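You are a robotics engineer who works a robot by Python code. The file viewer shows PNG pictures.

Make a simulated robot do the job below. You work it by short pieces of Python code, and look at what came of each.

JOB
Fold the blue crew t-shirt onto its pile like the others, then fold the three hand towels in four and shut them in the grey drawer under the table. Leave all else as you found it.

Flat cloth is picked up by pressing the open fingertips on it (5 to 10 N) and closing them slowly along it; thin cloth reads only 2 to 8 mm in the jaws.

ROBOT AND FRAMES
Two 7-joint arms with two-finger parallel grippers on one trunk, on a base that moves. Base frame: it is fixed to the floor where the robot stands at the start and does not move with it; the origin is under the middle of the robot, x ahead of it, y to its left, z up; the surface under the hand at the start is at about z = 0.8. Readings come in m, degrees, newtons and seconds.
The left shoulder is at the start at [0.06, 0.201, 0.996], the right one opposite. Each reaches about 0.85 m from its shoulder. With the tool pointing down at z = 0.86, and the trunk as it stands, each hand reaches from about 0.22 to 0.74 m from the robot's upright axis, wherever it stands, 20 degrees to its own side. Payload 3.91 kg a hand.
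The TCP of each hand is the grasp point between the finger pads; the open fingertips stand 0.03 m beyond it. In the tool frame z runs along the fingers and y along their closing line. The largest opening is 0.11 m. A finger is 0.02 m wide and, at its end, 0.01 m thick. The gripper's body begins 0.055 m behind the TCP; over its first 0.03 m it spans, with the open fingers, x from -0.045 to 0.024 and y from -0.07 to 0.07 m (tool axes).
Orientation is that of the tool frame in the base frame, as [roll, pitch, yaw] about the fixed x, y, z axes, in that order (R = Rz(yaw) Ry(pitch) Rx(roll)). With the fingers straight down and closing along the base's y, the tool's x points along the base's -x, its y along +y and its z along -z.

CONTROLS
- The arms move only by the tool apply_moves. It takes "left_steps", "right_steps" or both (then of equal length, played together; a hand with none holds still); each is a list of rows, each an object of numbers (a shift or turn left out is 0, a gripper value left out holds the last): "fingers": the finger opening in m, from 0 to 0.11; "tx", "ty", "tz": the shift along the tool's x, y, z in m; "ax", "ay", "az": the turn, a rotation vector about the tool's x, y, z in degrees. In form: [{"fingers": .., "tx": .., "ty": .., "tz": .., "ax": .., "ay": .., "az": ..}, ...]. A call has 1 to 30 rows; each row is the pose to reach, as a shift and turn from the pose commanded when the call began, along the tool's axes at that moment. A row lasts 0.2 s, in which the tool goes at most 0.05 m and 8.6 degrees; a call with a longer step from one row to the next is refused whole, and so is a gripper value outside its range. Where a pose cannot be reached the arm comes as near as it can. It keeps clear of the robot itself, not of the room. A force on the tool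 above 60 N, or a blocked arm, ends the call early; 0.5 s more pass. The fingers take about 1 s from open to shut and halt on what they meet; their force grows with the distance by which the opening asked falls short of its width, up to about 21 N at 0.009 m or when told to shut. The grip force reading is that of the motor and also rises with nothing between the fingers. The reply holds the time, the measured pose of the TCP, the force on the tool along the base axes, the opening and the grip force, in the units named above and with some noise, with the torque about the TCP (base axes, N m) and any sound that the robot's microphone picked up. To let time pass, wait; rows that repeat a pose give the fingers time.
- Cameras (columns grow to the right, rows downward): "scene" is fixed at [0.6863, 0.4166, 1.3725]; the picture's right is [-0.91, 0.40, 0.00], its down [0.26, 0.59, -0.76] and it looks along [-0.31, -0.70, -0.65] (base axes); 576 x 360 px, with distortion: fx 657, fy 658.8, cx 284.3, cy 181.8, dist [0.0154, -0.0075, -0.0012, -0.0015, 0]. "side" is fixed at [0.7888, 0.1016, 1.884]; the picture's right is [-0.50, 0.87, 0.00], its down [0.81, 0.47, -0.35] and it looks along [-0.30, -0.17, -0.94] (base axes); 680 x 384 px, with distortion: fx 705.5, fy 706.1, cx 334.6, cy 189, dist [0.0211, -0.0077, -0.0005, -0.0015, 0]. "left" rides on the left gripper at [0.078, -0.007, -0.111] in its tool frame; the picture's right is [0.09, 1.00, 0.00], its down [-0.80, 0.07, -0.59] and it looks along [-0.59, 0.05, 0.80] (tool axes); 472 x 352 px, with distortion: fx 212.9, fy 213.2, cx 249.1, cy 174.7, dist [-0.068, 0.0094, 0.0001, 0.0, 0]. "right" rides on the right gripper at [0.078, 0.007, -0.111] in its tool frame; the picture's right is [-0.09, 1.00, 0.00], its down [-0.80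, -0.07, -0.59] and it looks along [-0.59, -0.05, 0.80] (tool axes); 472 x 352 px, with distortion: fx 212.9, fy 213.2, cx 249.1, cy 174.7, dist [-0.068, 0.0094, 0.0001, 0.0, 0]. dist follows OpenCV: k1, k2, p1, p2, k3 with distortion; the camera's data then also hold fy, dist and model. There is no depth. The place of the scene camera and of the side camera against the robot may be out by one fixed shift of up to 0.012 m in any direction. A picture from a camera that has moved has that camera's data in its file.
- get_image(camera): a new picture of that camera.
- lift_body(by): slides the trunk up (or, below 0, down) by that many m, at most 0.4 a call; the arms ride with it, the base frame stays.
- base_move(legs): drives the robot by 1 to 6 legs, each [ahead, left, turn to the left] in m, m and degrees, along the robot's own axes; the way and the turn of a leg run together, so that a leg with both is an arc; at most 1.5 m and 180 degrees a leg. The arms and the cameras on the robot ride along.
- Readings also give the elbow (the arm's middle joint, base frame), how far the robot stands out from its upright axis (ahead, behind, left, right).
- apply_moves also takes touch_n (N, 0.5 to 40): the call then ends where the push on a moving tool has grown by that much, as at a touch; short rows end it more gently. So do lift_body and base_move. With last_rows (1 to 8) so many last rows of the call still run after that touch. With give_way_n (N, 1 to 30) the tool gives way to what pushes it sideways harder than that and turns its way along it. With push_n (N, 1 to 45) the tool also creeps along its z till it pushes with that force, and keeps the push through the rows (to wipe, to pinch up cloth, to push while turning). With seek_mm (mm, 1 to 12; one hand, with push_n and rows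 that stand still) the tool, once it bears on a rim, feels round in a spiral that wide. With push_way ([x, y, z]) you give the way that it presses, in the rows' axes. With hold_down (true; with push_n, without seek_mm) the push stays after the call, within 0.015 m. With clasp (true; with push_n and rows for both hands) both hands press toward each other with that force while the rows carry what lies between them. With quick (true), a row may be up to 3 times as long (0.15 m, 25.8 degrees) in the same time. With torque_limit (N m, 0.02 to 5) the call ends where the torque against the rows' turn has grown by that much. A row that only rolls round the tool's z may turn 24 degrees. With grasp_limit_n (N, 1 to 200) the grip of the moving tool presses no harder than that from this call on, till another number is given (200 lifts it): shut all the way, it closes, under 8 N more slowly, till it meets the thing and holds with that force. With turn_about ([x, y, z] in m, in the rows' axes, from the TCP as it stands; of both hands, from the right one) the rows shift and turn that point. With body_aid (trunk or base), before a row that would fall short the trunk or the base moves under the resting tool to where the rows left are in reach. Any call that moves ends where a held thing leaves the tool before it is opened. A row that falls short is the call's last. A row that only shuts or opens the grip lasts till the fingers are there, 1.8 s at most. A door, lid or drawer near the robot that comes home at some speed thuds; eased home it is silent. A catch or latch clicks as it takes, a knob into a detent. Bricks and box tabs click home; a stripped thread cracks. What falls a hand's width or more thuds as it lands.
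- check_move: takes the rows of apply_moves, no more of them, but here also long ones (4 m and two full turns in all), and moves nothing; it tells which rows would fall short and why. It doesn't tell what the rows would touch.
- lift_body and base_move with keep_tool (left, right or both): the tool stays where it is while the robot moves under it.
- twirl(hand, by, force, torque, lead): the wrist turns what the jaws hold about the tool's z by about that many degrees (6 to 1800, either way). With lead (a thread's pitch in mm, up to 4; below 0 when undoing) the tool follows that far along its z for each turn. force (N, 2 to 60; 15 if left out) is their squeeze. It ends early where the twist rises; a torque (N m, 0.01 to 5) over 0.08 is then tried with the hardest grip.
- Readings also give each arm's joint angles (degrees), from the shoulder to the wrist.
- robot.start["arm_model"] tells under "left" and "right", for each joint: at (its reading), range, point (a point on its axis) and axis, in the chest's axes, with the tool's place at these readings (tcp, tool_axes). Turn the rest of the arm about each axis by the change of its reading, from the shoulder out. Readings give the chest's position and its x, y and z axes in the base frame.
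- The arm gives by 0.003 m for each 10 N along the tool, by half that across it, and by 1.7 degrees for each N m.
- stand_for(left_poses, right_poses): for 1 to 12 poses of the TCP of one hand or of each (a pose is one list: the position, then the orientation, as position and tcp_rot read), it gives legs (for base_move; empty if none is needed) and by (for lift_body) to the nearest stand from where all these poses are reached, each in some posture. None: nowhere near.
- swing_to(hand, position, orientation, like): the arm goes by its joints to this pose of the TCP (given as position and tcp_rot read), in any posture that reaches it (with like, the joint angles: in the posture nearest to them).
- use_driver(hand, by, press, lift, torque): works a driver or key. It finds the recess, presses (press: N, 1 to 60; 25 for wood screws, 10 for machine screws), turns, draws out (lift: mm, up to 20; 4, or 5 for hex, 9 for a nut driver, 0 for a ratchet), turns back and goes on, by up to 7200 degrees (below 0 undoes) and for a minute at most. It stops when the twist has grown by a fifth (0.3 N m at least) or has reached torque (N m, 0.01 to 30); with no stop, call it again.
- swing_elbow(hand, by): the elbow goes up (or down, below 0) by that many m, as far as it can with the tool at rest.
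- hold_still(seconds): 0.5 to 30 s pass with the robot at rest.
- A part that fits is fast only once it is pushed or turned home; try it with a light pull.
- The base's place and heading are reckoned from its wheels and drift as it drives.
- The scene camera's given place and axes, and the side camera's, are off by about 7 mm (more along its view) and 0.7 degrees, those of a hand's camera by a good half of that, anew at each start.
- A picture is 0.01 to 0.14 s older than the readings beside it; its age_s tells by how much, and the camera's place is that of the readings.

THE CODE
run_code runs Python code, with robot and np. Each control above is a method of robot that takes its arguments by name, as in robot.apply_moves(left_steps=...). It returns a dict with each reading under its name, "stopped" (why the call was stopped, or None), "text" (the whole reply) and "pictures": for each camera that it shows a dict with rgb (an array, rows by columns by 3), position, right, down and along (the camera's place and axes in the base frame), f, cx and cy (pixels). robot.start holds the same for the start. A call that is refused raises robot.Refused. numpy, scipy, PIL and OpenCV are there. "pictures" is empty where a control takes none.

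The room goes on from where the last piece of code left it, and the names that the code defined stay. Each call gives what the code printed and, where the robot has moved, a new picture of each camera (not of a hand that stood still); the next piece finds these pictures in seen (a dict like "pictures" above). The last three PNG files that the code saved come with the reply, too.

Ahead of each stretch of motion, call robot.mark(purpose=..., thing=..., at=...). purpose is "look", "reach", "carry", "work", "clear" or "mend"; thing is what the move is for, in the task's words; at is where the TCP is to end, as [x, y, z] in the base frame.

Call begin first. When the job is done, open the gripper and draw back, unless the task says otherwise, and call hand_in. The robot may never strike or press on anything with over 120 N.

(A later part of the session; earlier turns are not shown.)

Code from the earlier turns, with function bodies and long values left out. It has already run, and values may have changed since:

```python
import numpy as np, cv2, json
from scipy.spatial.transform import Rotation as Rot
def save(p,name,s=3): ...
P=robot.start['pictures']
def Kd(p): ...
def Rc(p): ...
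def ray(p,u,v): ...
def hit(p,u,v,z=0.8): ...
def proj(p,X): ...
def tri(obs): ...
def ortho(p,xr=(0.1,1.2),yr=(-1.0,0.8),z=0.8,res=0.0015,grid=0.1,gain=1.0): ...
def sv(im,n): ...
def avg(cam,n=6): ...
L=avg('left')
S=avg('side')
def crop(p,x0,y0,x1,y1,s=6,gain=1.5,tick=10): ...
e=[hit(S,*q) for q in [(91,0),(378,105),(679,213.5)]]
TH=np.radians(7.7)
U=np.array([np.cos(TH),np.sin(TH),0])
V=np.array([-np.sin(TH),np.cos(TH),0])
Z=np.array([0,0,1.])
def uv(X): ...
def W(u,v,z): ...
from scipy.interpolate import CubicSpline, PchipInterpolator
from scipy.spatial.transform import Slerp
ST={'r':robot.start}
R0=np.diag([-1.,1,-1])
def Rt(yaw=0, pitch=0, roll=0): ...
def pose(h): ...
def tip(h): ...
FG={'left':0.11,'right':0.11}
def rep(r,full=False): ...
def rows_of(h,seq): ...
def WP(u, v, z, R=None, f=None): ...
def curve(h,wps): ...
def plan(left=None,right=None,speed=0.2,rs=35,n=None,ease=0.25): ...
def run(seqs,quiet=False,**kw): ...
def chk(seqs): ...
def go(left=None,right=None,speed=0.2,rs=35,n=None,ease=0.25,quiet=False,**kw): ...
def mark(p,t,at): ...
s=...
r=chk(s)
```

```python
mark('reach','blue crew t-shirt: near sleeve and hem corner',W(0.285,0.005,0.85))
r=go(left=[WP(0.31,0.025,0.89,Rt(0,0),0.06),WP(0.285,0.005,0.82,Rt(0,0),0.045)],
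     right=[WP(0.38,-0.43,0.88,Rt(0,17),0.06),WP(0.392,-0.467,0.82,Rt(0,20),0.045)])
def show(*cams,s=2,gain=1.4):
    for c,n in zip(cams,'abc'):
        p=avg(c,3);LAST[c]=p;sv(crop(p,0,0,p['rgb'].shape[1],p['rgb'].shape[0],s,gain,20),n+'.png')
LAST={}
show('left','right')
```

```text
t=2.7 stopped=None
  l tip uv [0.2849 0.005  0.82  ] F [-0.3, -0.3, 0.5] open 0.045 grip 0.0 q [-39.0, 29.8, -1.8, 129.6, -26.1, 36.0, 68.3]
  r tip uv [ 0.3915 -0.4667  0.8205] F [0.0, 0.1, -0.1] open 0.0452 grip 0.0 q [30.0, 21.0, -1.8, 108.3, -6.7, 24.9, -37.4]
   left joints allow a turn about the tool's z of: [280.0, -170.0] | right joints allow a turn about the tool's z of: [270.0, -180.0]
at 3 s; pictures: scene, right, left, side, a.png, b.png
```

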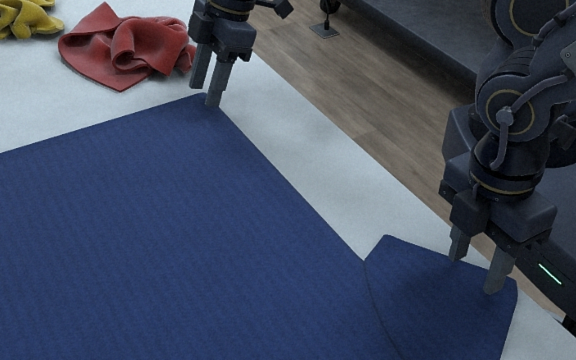

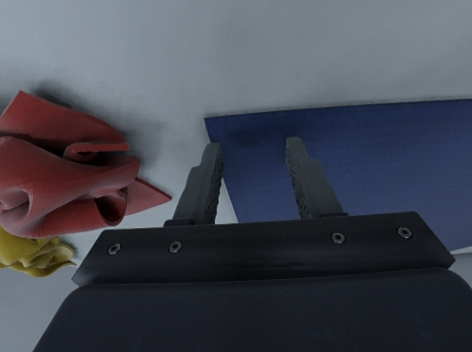

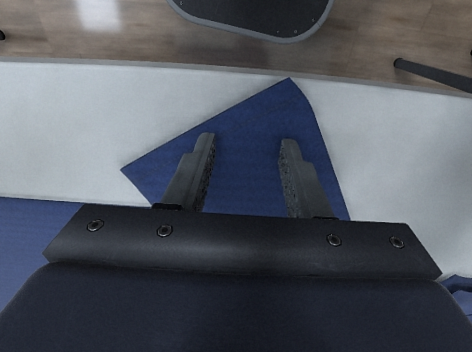

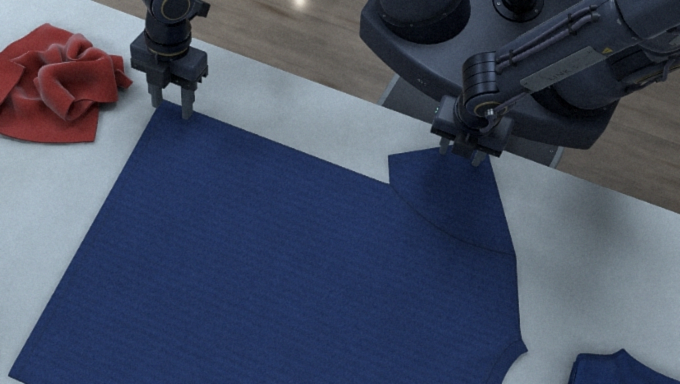

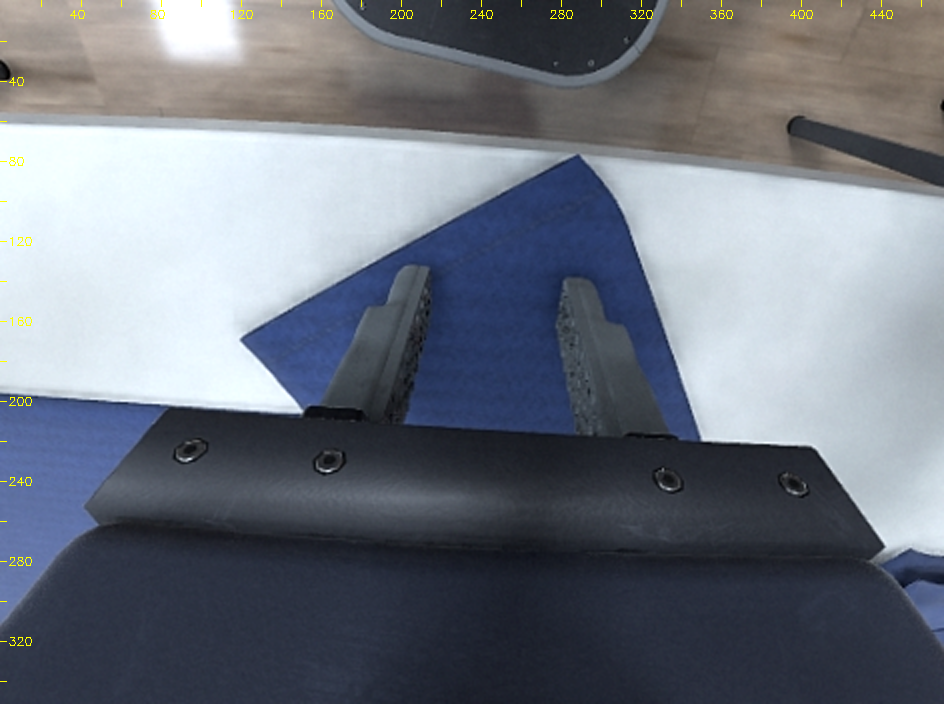

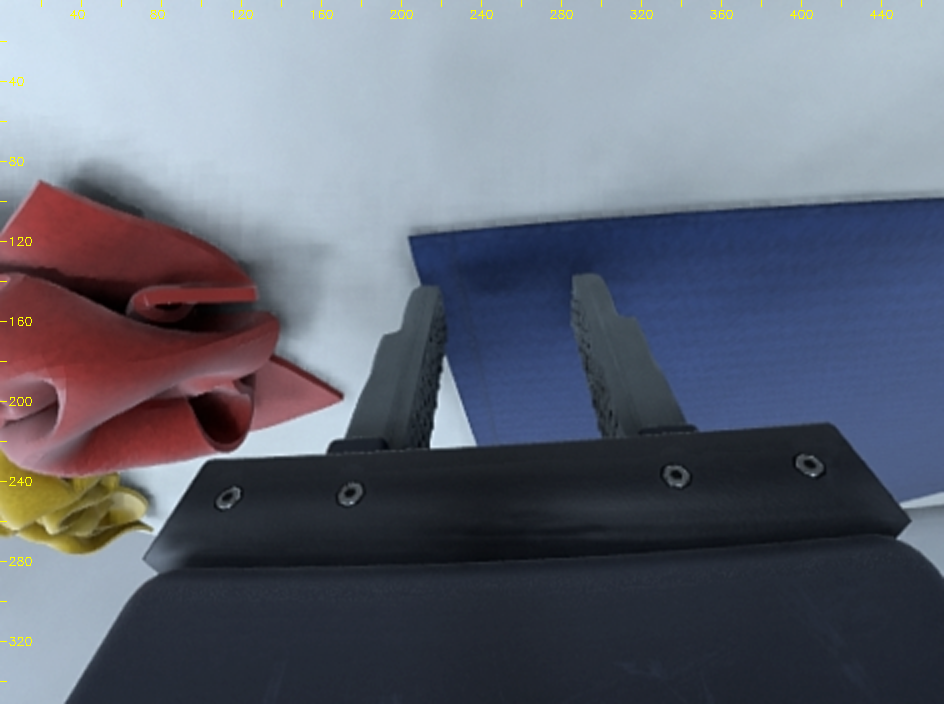

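```python
L=LAST['left'];Rr=LAST['right']
for n,q in dict(cuffT=(289,76.5),cuffL=(119.5,169),edge=(200,72),edge2=(400,88)).items(): print('L',n,uv(hit(L,*q,0.802)))
for n,q in dict(hem=(203.5,117.5),side=(400,100),hem2=(237,221)).items(): print('R',n,uv(hit(Rr,*q,0.802)))
print('hem tri',uv(tri([(Rr,203.5,117.5),(P['right'],107.5,151)])[0]))
print('leg',uv(hit(L,396,62,0)),uv(hit(L,0,35,0)),'base',hit(L,290,42,0.25),hit(L,200,24,0.25))
```

```text
L cuffT [0.2362 0.0282 0.802 ]
L cuffL [ 0.3277 -0.1127  0.802 ]
L edge [ 0.2387 -0.0339  0.802 ]
L edge2 [0.2347 0.1121 0.802 ]
R hem [ 0.3752 -0.4982  0.802 ]
R side [ 0.3725 -0.353   0.802 ]
R hem2 [ 0.5851 -0.5     0.802 ]
hem tri [ 0.372  -0.4975  0.8081]
leg [0.2745 0.6252 0.    ] [ 0.2996 -1.0057 -0.    ] base [0.2241 0.1532 0.25  ] [ 0.2368 -0.1064  0.25  ]
at 3 s; pictures: none, as the robot has not moved
```

```python
mark('reach','blue crew t-shirt: pinch near sleeve and hem corner',W(0.281,0.002,0.835))
def down_way(h):
    return [float(x) for x in pose(h)[1].T@np.array([0,0,-1.])]
def pinch(hands,f0,force=7,nw=5,nc=7,shift=None,way=None):
    steps={}
    for h in hands:
        d=np.zeros(3) if not shift or h not in shift else pose(h)[1].T@shift[h]
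        fh=f0[h] if isinstance(f0,dict) else f0
        fs=[fh]*nw+list(np.linspace(fh,0,nc+1)[1:])+[0,0]
        steps[h+'_steps']=[dict(tx=float(d[0]),ty=float(d[1]),tz=float(d[2]),fingers=float(f)) for f in fs];FG[h]=0
    way=way or [float(x) for x in np.mean([down_way(h) for h in hands],0)]
    return rep(robot.apply_moves(**steps,push_n=force,push_way=way))
r=pinch(['left','right'],0.045,nw=7,shift={'left':W(-0.004,-0.003,-0.006),'right':W(-0.003,0.002,-0.006)})
show('left','right')
```

```text
t=12.1 stopped=None
  l tip uv [0.2785 0.0013 0.8026] F [1.7, -0.2, 7.1] open 0.0043 grip 21.2 q [-40.6, 33.1, -3.2, 130.9, -27.7, 31.3, 71.1]
  r tip uv [ 0.391  -0.4648  0.805 ] F [0.3, 0.1, 7.3] open 0.0075 grip 2.4 q [30.4, 22.9, -2.0, 109.2, -6.9, 21.8, -37.7]
   left joints allow a turn about the tool's z of: [280.0, -180.0] | right joints allow a turn about the tool's z of: [270.0, -180.0]
at 12 s; pictures: scene, right, left, side, a.png, b.png
```

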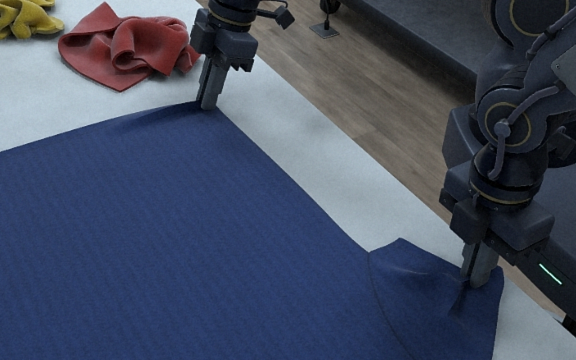

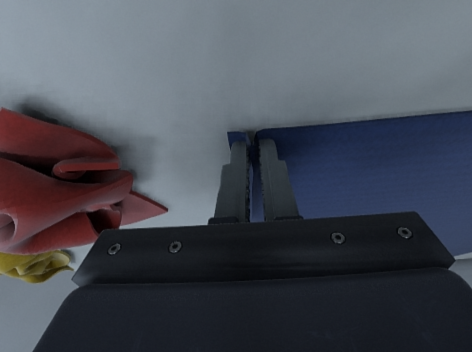

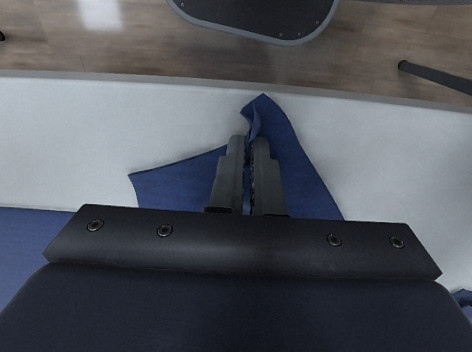

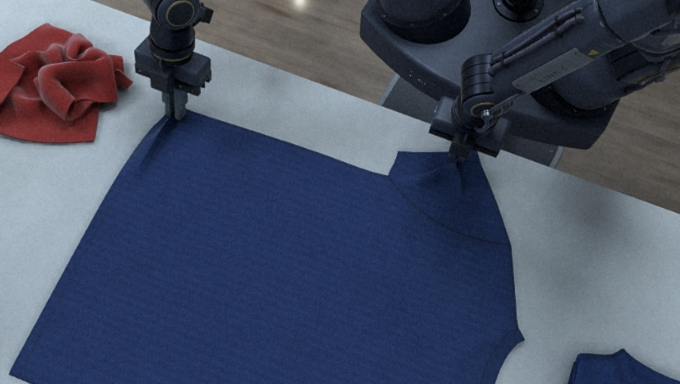

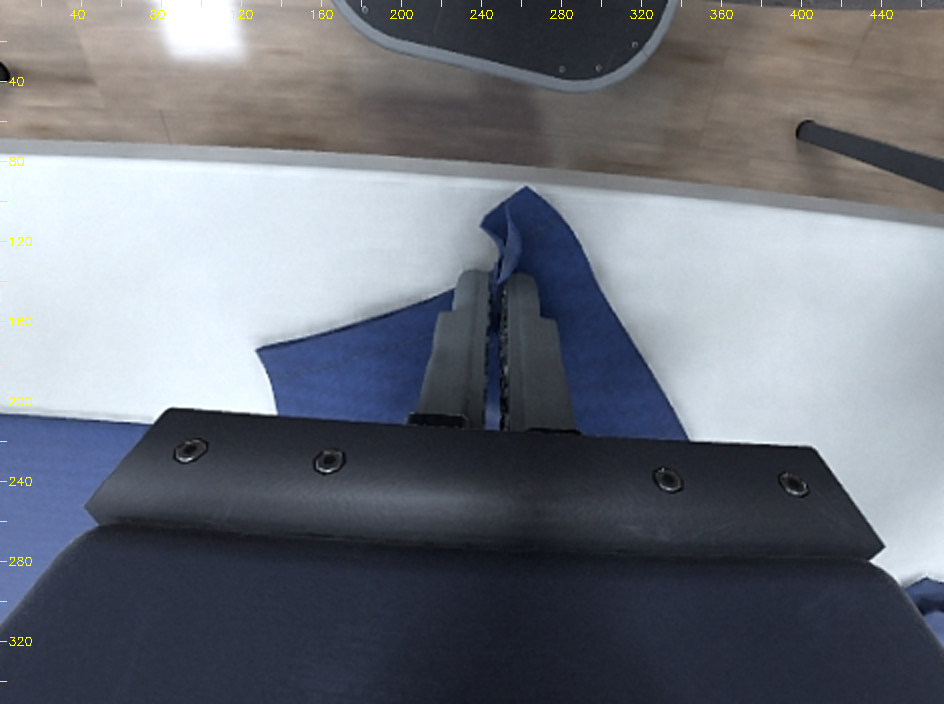

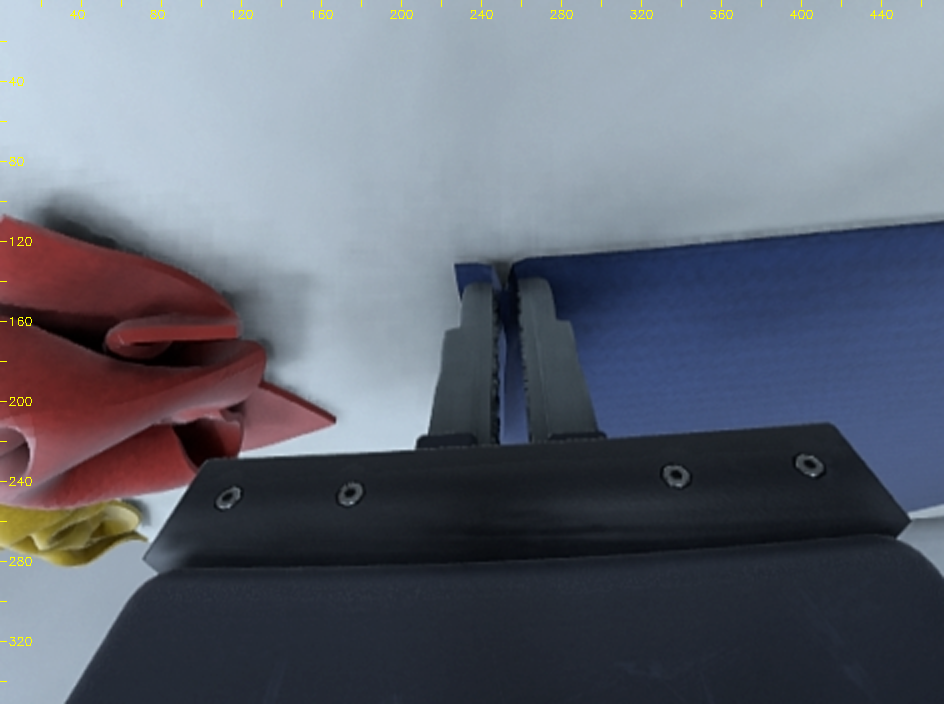

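```python
g=robot.get_image(camera='side');print(g.keys());print(g.get('text'))
S=avg('side');LAST['side']=S
def orthoT(p,ur=(0.2,1.0),vr=(-0.8,0.5),z=0.803,res=0.0011,grid=0.05,gain=1.5):
    q=dict(p);M=np.array([U,V,Z])
    for k in('position','right','down','along'):q[k]=M@np.array(p[k])
    return ortho(q,ur,vr,z,res,grid,gain)
sv(orthoT(S),'a.png');sv(orthoT(P['side']),'b.png')
```

```text
dict_keys(['stopped', 'text', 'taken', 'pictures'])
taken
at 12 s; pictures: a.png, b.png
```

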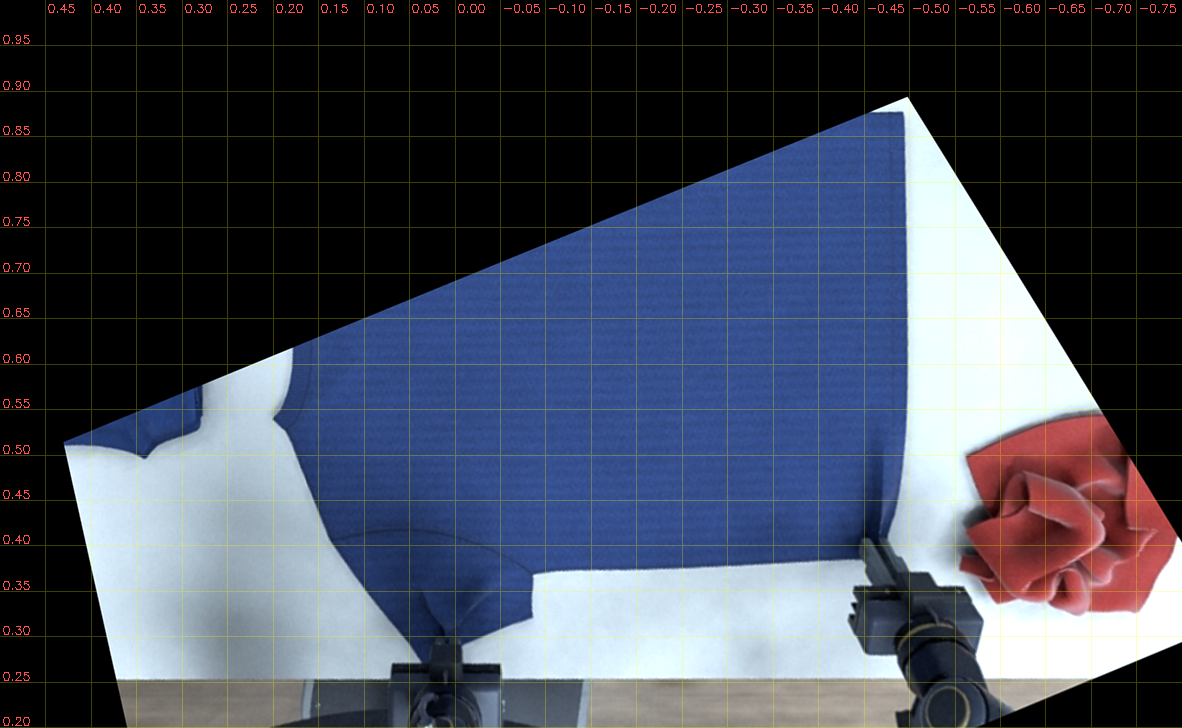

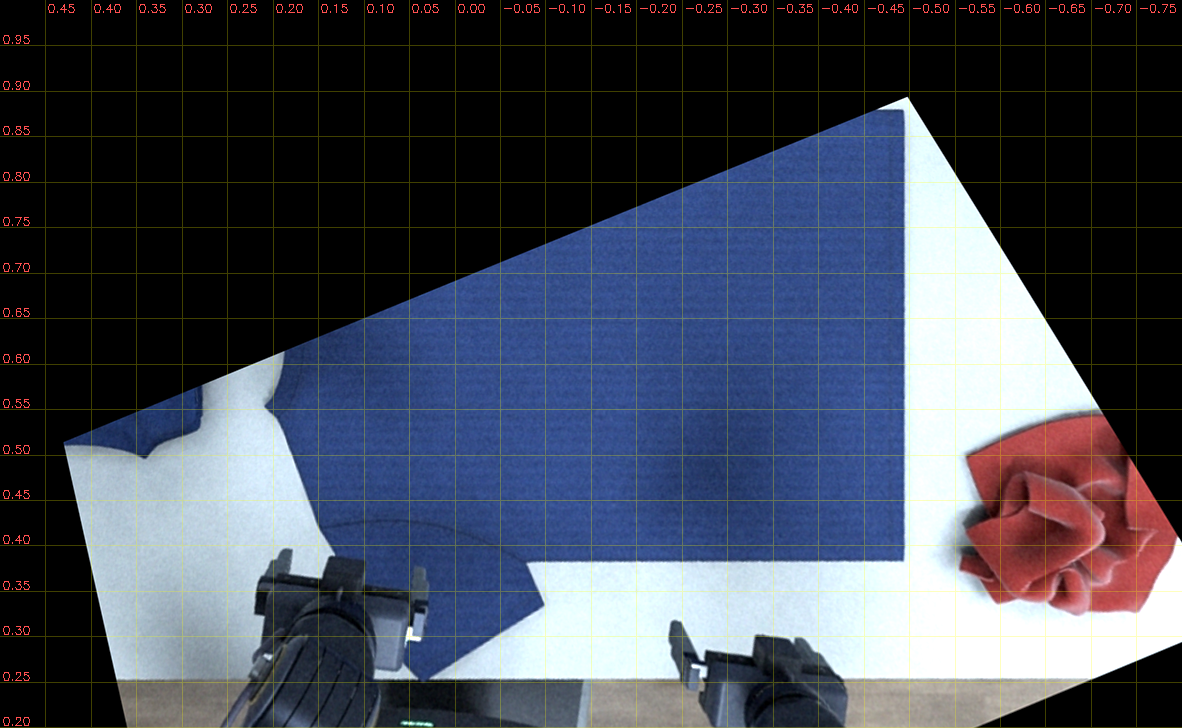

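```python
mark('work','blue crew t-shirt: fold near side in',W(0.625,0.0,0.85))
def arc(u0,u1,v0,v1,z0,z1,h,p0,p1,n=6,yaw=0):
    out=[]
    for i in range(1,n+1):
        a=np.pi*i/n;s=(1-np.cos(a))/2
        out.append(WP(u0+(u1-u0)*s,v0+(v1-v0)*s,z0+(z1-z0)*s+h*np.sin(a),Rt(yaw,p0+(p1-p0)*i/n),0))
    return out
s=plan(left=arc(0.2785,0.625,0.001,0.003,0.803,0.825,0.15,0,-10),right=arc(0.391,0.535,-0.465,-0.467,0.805,0.822,0.06,20,-17),speed=0.16)
chk(s)
r=run(s)
S=avg('side');sv(orthoT(S),'c.png')
```

```text
18 rows: every row is in reach
t=16.6 stopped=None
  l tip uv [0.6242 0.0028 0.8232] F [0.2, -0.5, 0.7] open 0.0043 grip 20.9 q [-12.4, 68.4, -2.0, 41.3, -14.3, 84.2, 23.9]
  r tip uv [ 0.5349 -0.467   0.8197] F [0.4, 0.4, 0.4] open 0.0037 grip 21.8 q [12.0, 65.6, -9.5, 30.2, -16.5, 95.2, -21.3]
   left joints allow a turn about the tool's z of: [200.0, -160.0] | right joints allow a turn about the tool's z of: [200.0, -150.0]
at 17 s; pictures: scene, right, left, side, c.png
```

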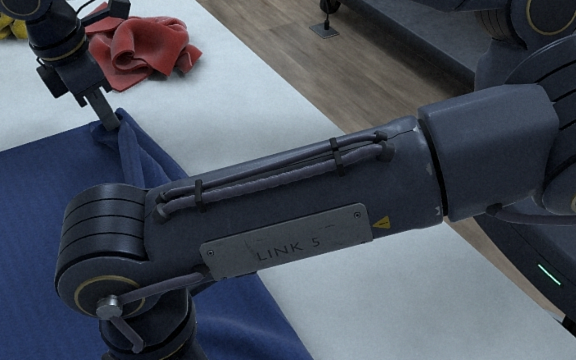

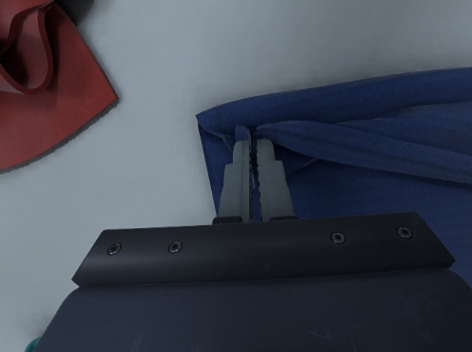

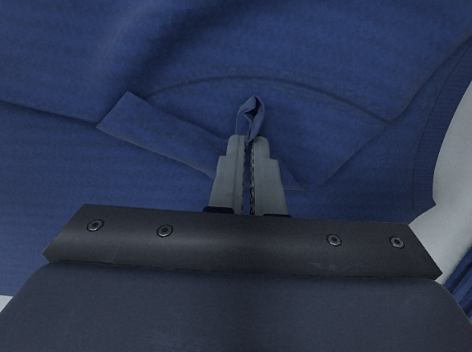

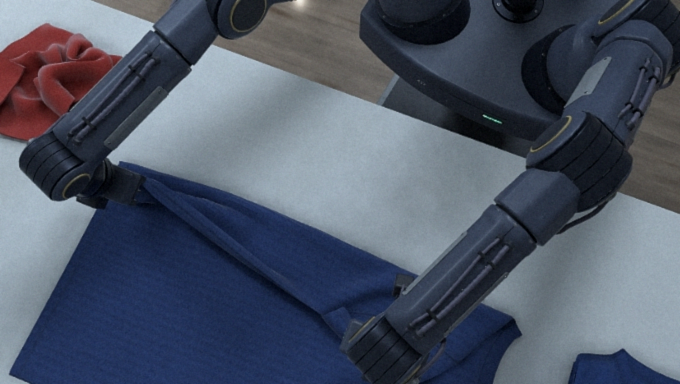

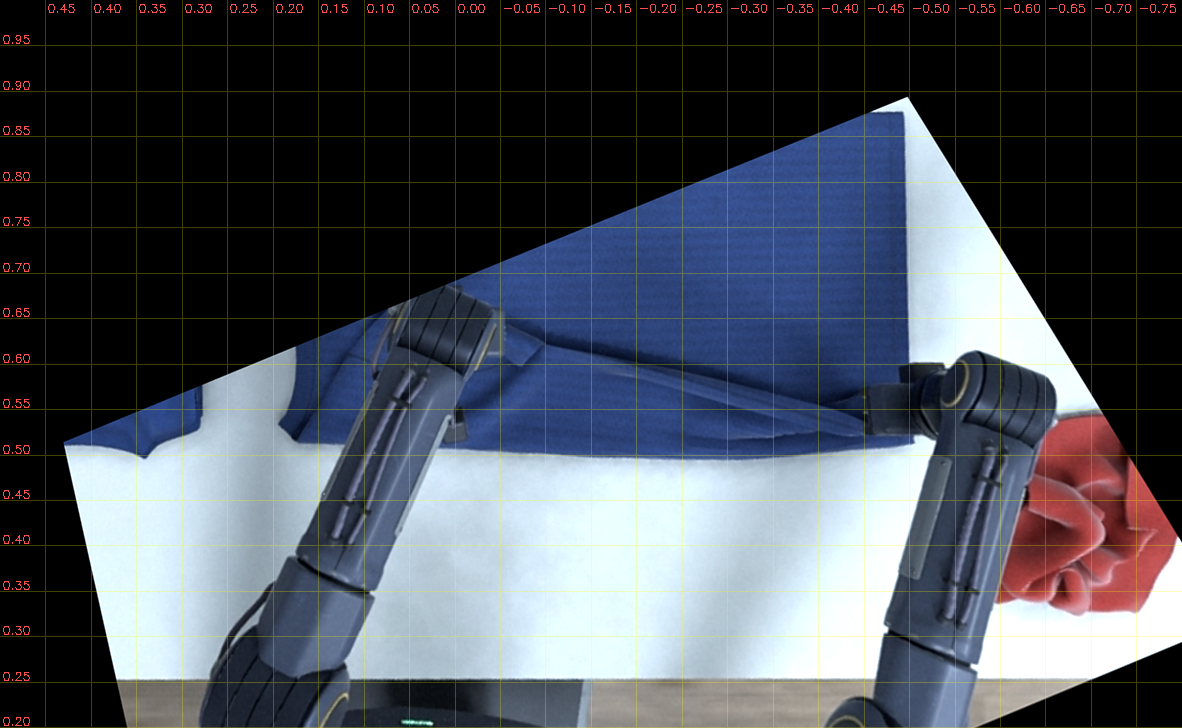

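```python
L=avg('left');Rr=avg('right')
sv(crop(L,0,0,472,260,3,2.4,20),'a.png');sv(crop(Rr,120,40,472,260,4,2.6,20),'b.png');sv(crop(S,90,130,560,384,3,2.4,20),'c.png')
```

```text
at 17 s; pictures: a.png, b.png, c.png
```

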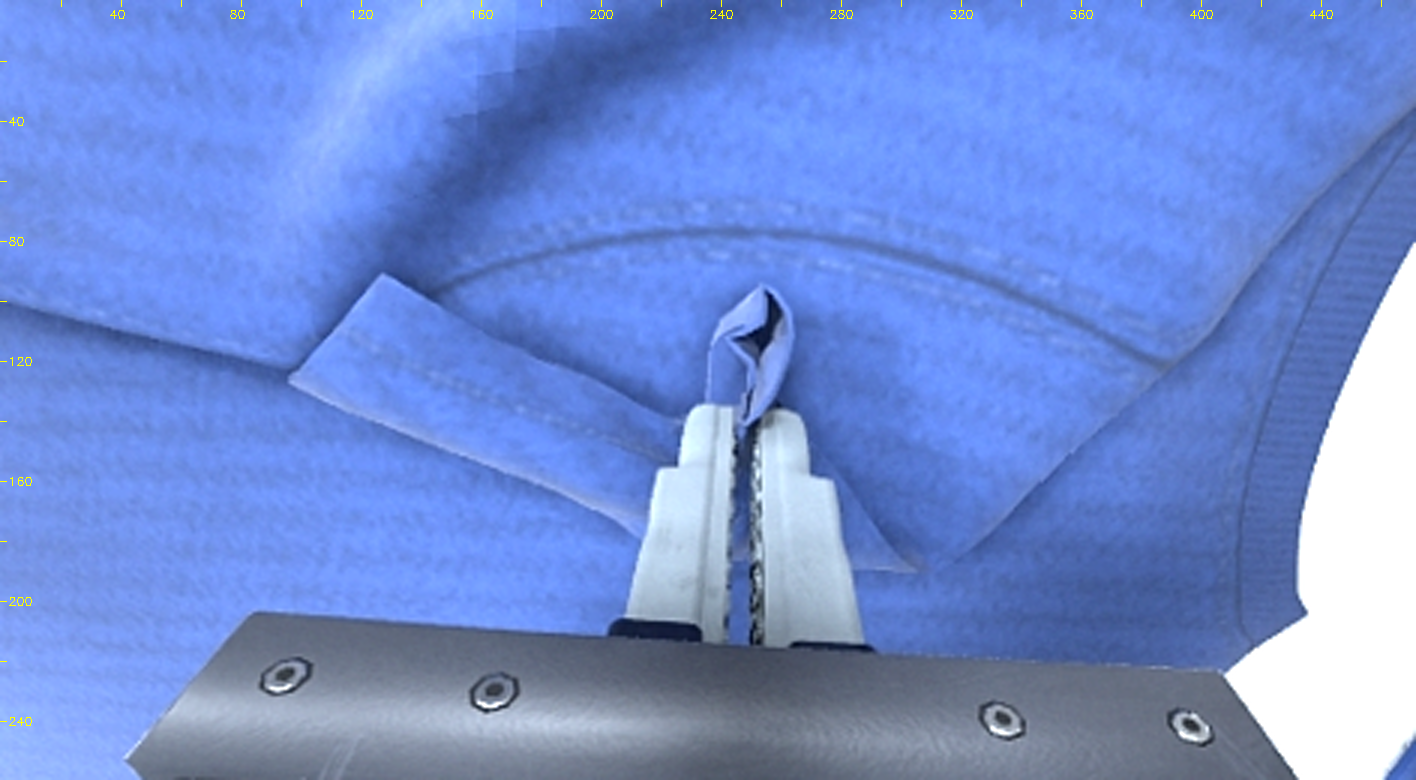

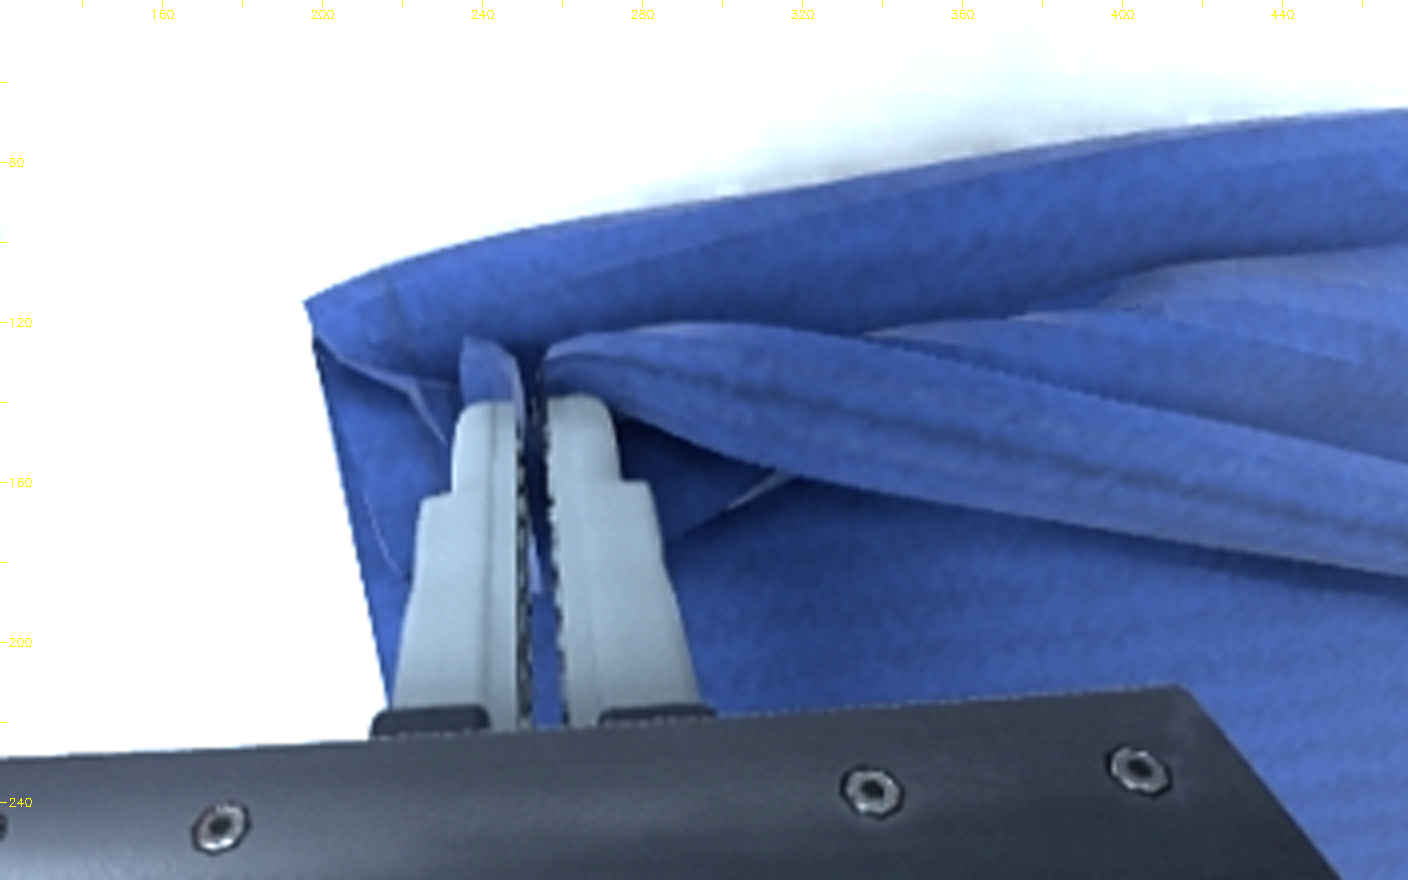

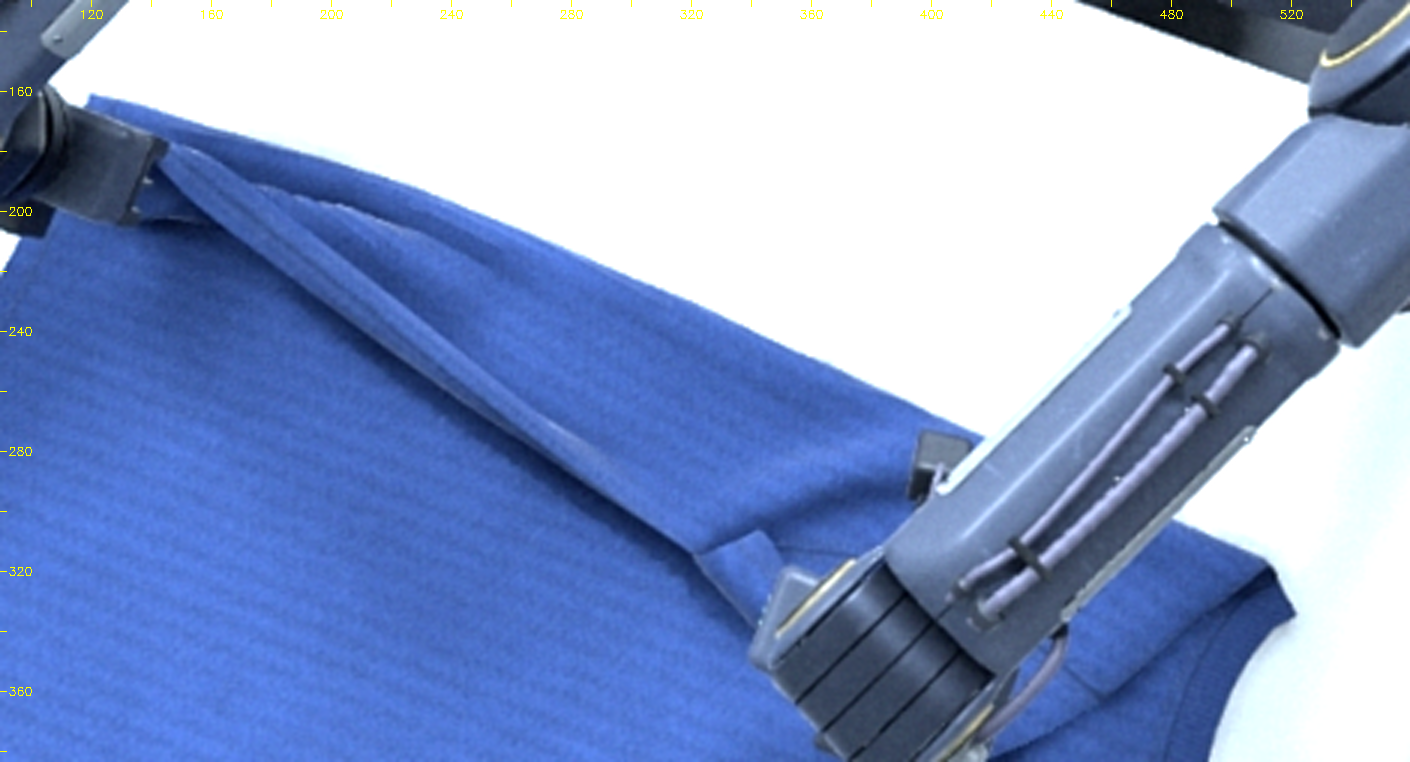

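```python
mark('mend','blue crew t-shirt: lay the near side again',W(0.59,0.0,0.87))
zt=0.803
lw=[WP(0.58,0.003,zt+0.105,Rt(0,-10)),WP(0.485,0.003,zt+0.195,Rt(0,-8)),WP(0.41,0.003,zt+0.14,Rt(0,-5))]
rw=[WP(0.525,-0.468,zt+0.055,Rt(0,-17)),WP(0.48,-0.468,zt+0.088,Rt(0,-17)),WP(0.415,-0.468,zt+0.04,Rt(0,-15))]
s=plan(left=lw,right=rw,speed=0.13);chk(s);r=run(s)
S=avg('side');sv(orthoT(S,gain=2),'c.png')
```

```text
15 rows: every row is in reach
t=20.2 stopped=None
  l tip uv [0.4104 0.0035 0.9432] F [-0.3, -0.4, -0.2] open 0.0043 grip 21.0 q [-28.6, 27.5, -1.0, 97.0, -15.0, 70.0, 43.3]
  r tip uv [ 0.4143 -0.4676  0.8428] F [0.6, 0.4, -0.2] open 0.0037 grip 20.9 q [11.7, 39.4, -11.6, 74.7, -19.1, 74.1, -19.9]
   left joints allow a turn about the tool's z of: [260.0, -200.0] | right joints allow a turn about the tool's z of: [240.0, -170.0]
at 20 s; pictures: scene, right, left, side, c.png
```

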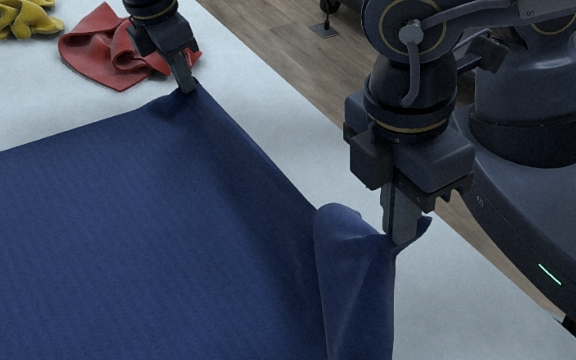

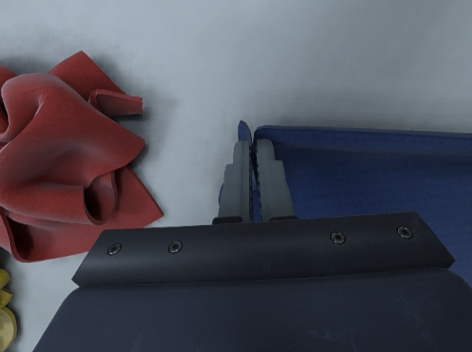

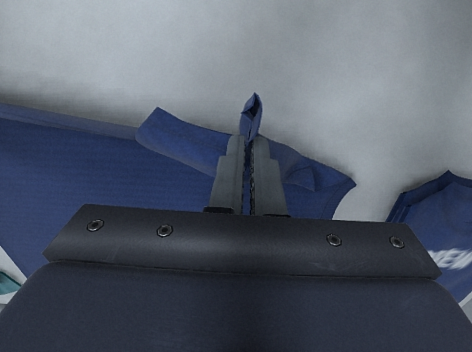

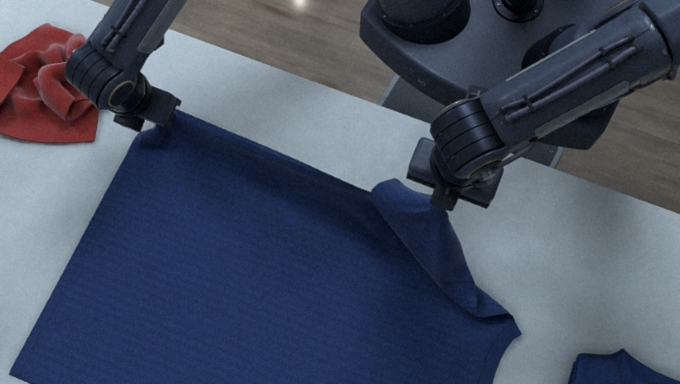

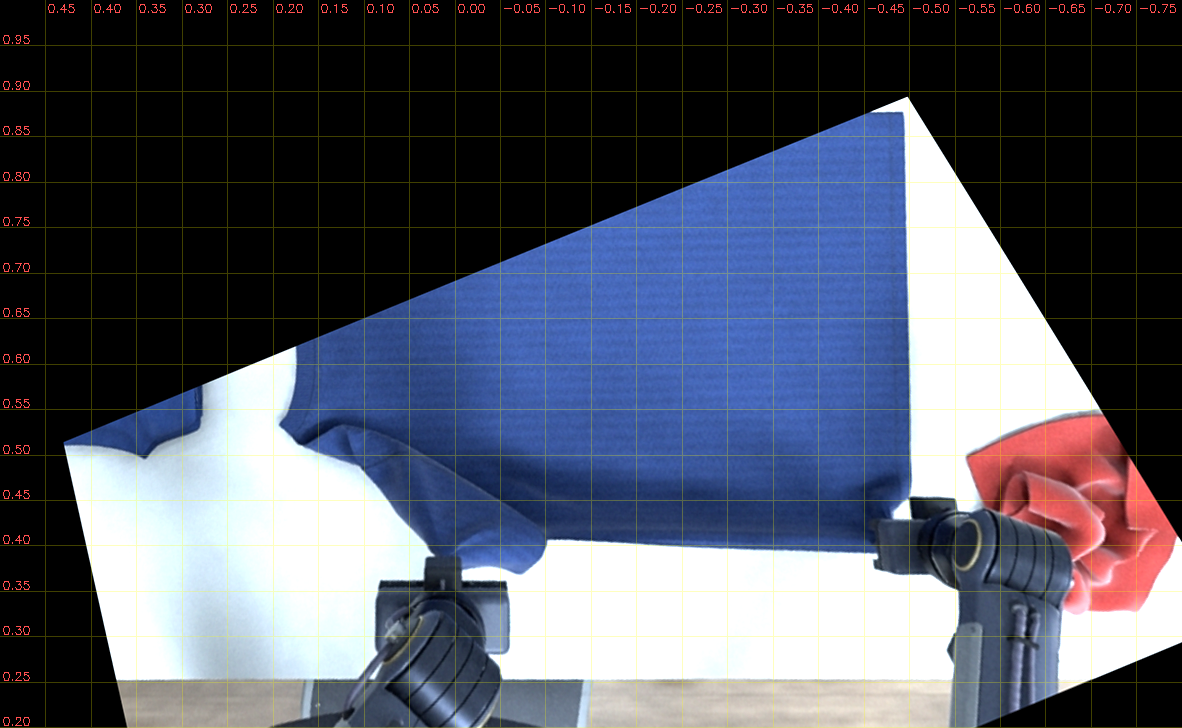

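```python
mark('mend','blue crew t-shirt: flatten the shoulder',W(0.31,0.008,0.87))
s=plan(left=[WP(0.35,0.006,zt+0.078,Rt(0,0)),WP(0.305,0.008,zt+0.035,Rt(0,0))],speed=0.13);r=run(s)
S=avg('side');sv(orthoT(S,gain=2),'c.png')
```

```text
t=22.3 stopped=None
  l tip uv [0.3047 0.0077 0.8382] F [0.2, -0.3, 0.0] open 0.0043 grip 21.4 q [-37.9, 27.2, -3.0, 126.5, -23.6, 40.3, 62.9]
  r tip uv [ 0.4145 -0.4676  0.843 ] F [0.5, 0.2, -0.3] open 0.0037 grip 21.0 q [11.7, 39.4, -11.5, 74.6, -19.1, 74.2, -19.9]
   left joints allow a turn about the tool's z of: [270.0, -180.0]
at 22 s; pictures: scene, left, side, c.png
```

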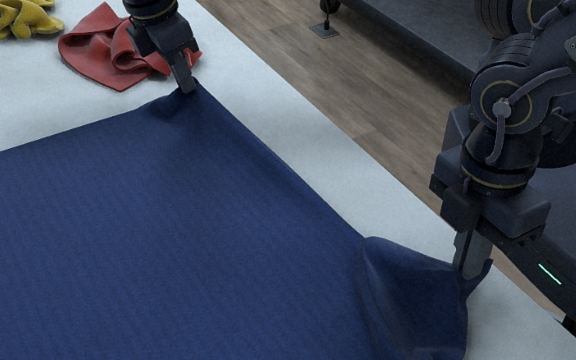

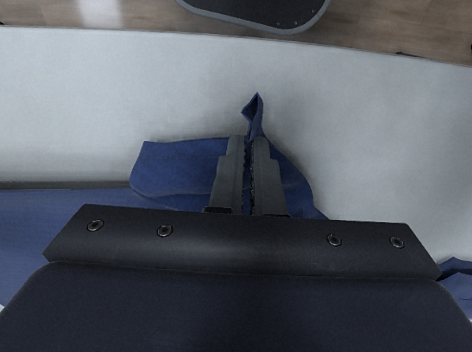

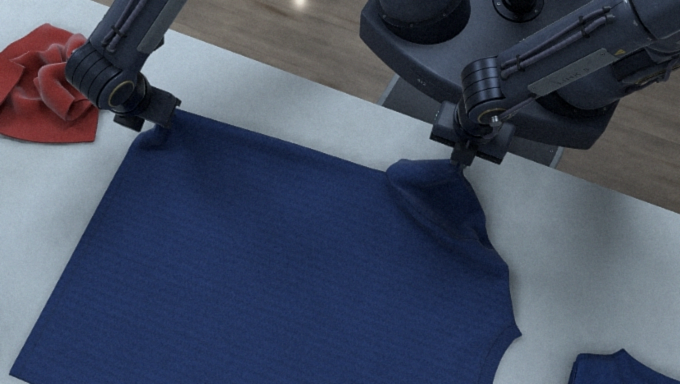

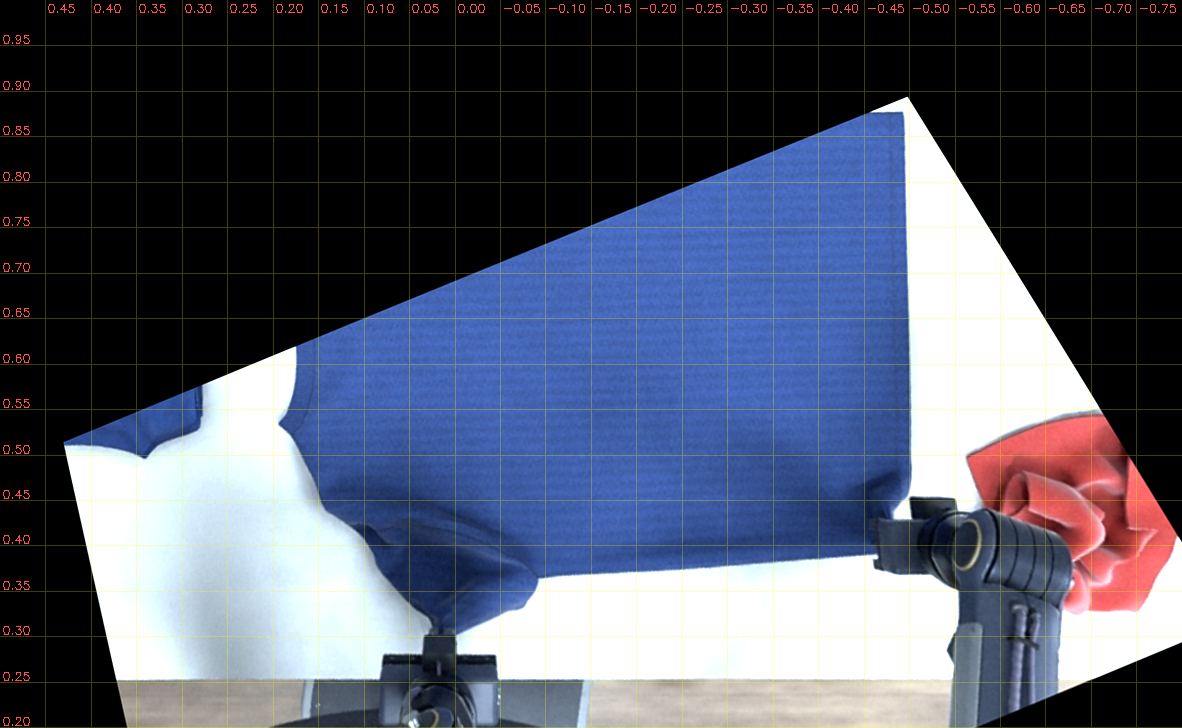

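```python
mark('work','blue crew t-shirt: fold near side in',W(0.59,0.005,0.865))
lw=[WP(0.38,0.008,zt+0.09,Rt(0,-4)),WP(0.45,0.008,zt+0.12,Rt(0,-9)),WP(0.52,0.008,zt+0.08,Rt(0,-15)),WP(0.58,0.008,zt+0.035,Rt(0,-21))]
rw=[WP(0.425,-0.468,zt+0.047,Rt(0,-18)),WP(0.45,-0.468,zt+0.052,Rt(0,-21)),WP(0.475,-0.468,zt+0.042,Rt(0,-24)),WP(0.49,-0.468,zt+0.03,Rt(0,-27))]
s=plan(left=lw,right=rw,speed=0.12);c=chk(s)
if 'short' not in c['text']:
    r=run(s)
    S=avg('side');sv(orthoT(S,gain=2),'c.png')
```

```text
16 rows: every row is in reach
t=26.0 stopped=None
  l tip uv [0.5807 0.0075 0.8382] F [-0.6, -0.7, -0.1] open 0.0043 grip 21.1 q [-11.5, 67.6, -0.2, 42.1, -11.6, 94.2, 24.3]
  r tip uv [ 0.4909 -0.4689  0.8331] F [0.6, 0.8, -0.3] open 0.0037 grip 21.0 q [11.2, 63.6, -12.0, 34.7, -18.8, 101.3, -21.9]
   left joints allow a turn about the tool's z of: [210.0, -160.0] | right joints allow a turn about the tool's z of: [200.0, -160.0]
at 26 s; pictures: scene, right, left, side, c.png
```

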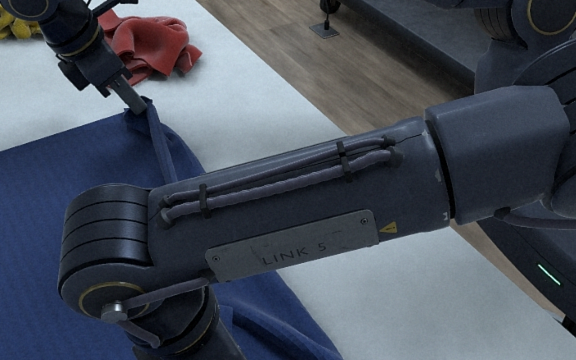

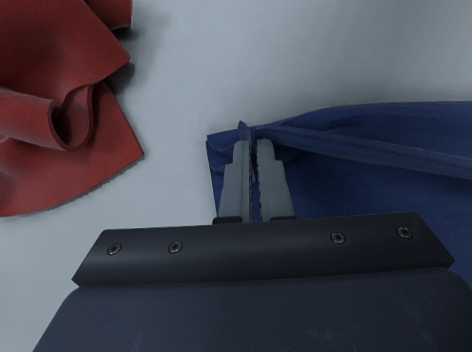

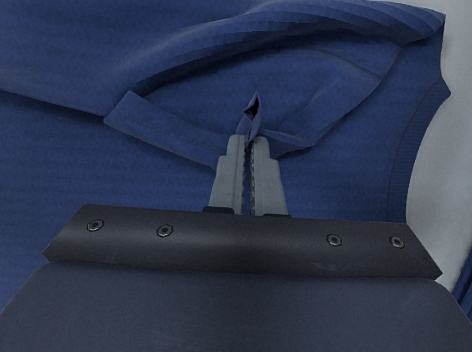

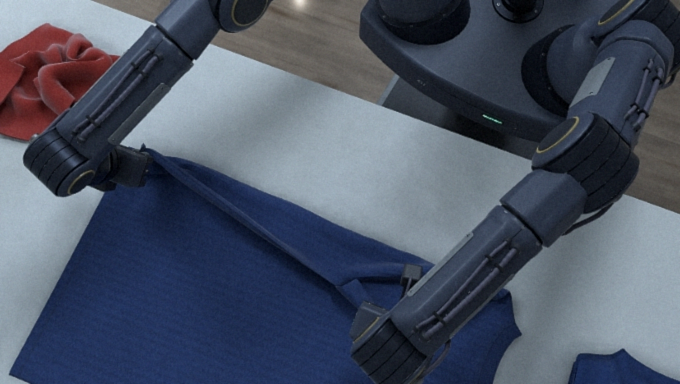

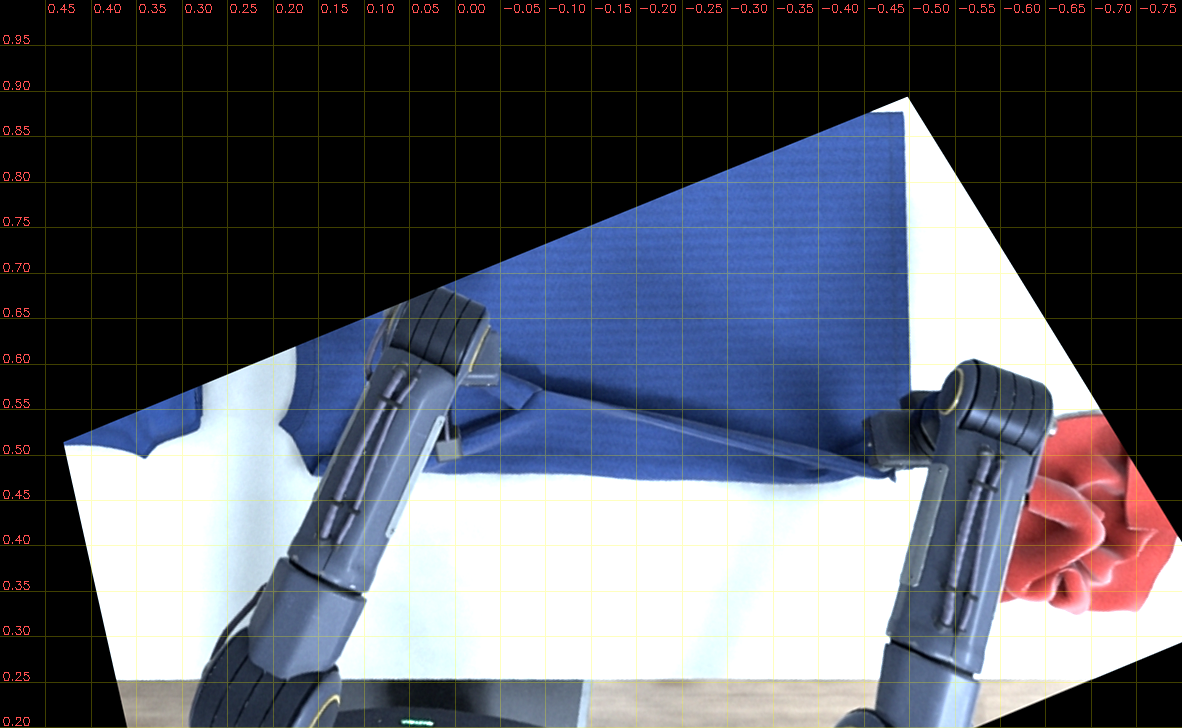

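```python
mark('work','blue crew t-shirt: lay the near flap down',W(0.62,0.008,0.85))
s=plan(left=[WP(0.622,0.008,zt+0.018,Rt(0,-13))],right=[WP(0.525,-0.468,zt+0.015,Rt(0,-20))],speed=0.08);c=chk(s)
r=run(s,quiet=True)
mark('clear','blue crew t-shirt',W(0.6,0.008,0.93))
s=plan(left=[WP(0.624,0.008,zt+0.018,Rt(0,-12),0.05),WP(0.635,0.008,zt+0.045,Rt(0,-5),0.055),WP(0.58,0.03,zt+0.11,Rt(0,0),0.055)],
       right=[WP(0.527,-0.468,zt+0.015,Rt(0,-19),0.05),WP(0.54,-0.468,zt+0.04,Rt(0,-12),0.055),WP(0.52,-0.43,zt+0.11,Rt(0,0),0.055)],speed=0.12)
r=run(s)
S=avg('side');sv(orthoT(S,gain=2),'c.png');show('left','right',gain=2)
```

```text
4 rows: every row is in reach
t=30.4 stopped=None
  l tip uv [0.5798 0.0298 0.9131] F [-0.2, 0.1, 0.5] open 0.0555 grip 0.1 q [-17.5, 45.6, -3.8, 68.0, -17.5, 72.5, 28.6]
  r tip uv [ 0.5202 -0.4297  0.9125] F [0.3, 0.0, -0.3] open 0.055 grip 0.0 q [6.2, 39.4, -7.7, 62.8, -15.2, 74.3, -16.3]
   left joints allow a turn about the tool's z of: [220.0, -180.0] | right joints allow a turn about the tool's z of: [220.0, -170.0]
at 30 s; pictures: scene, right, left, side, c.png, a.png, b.png
```

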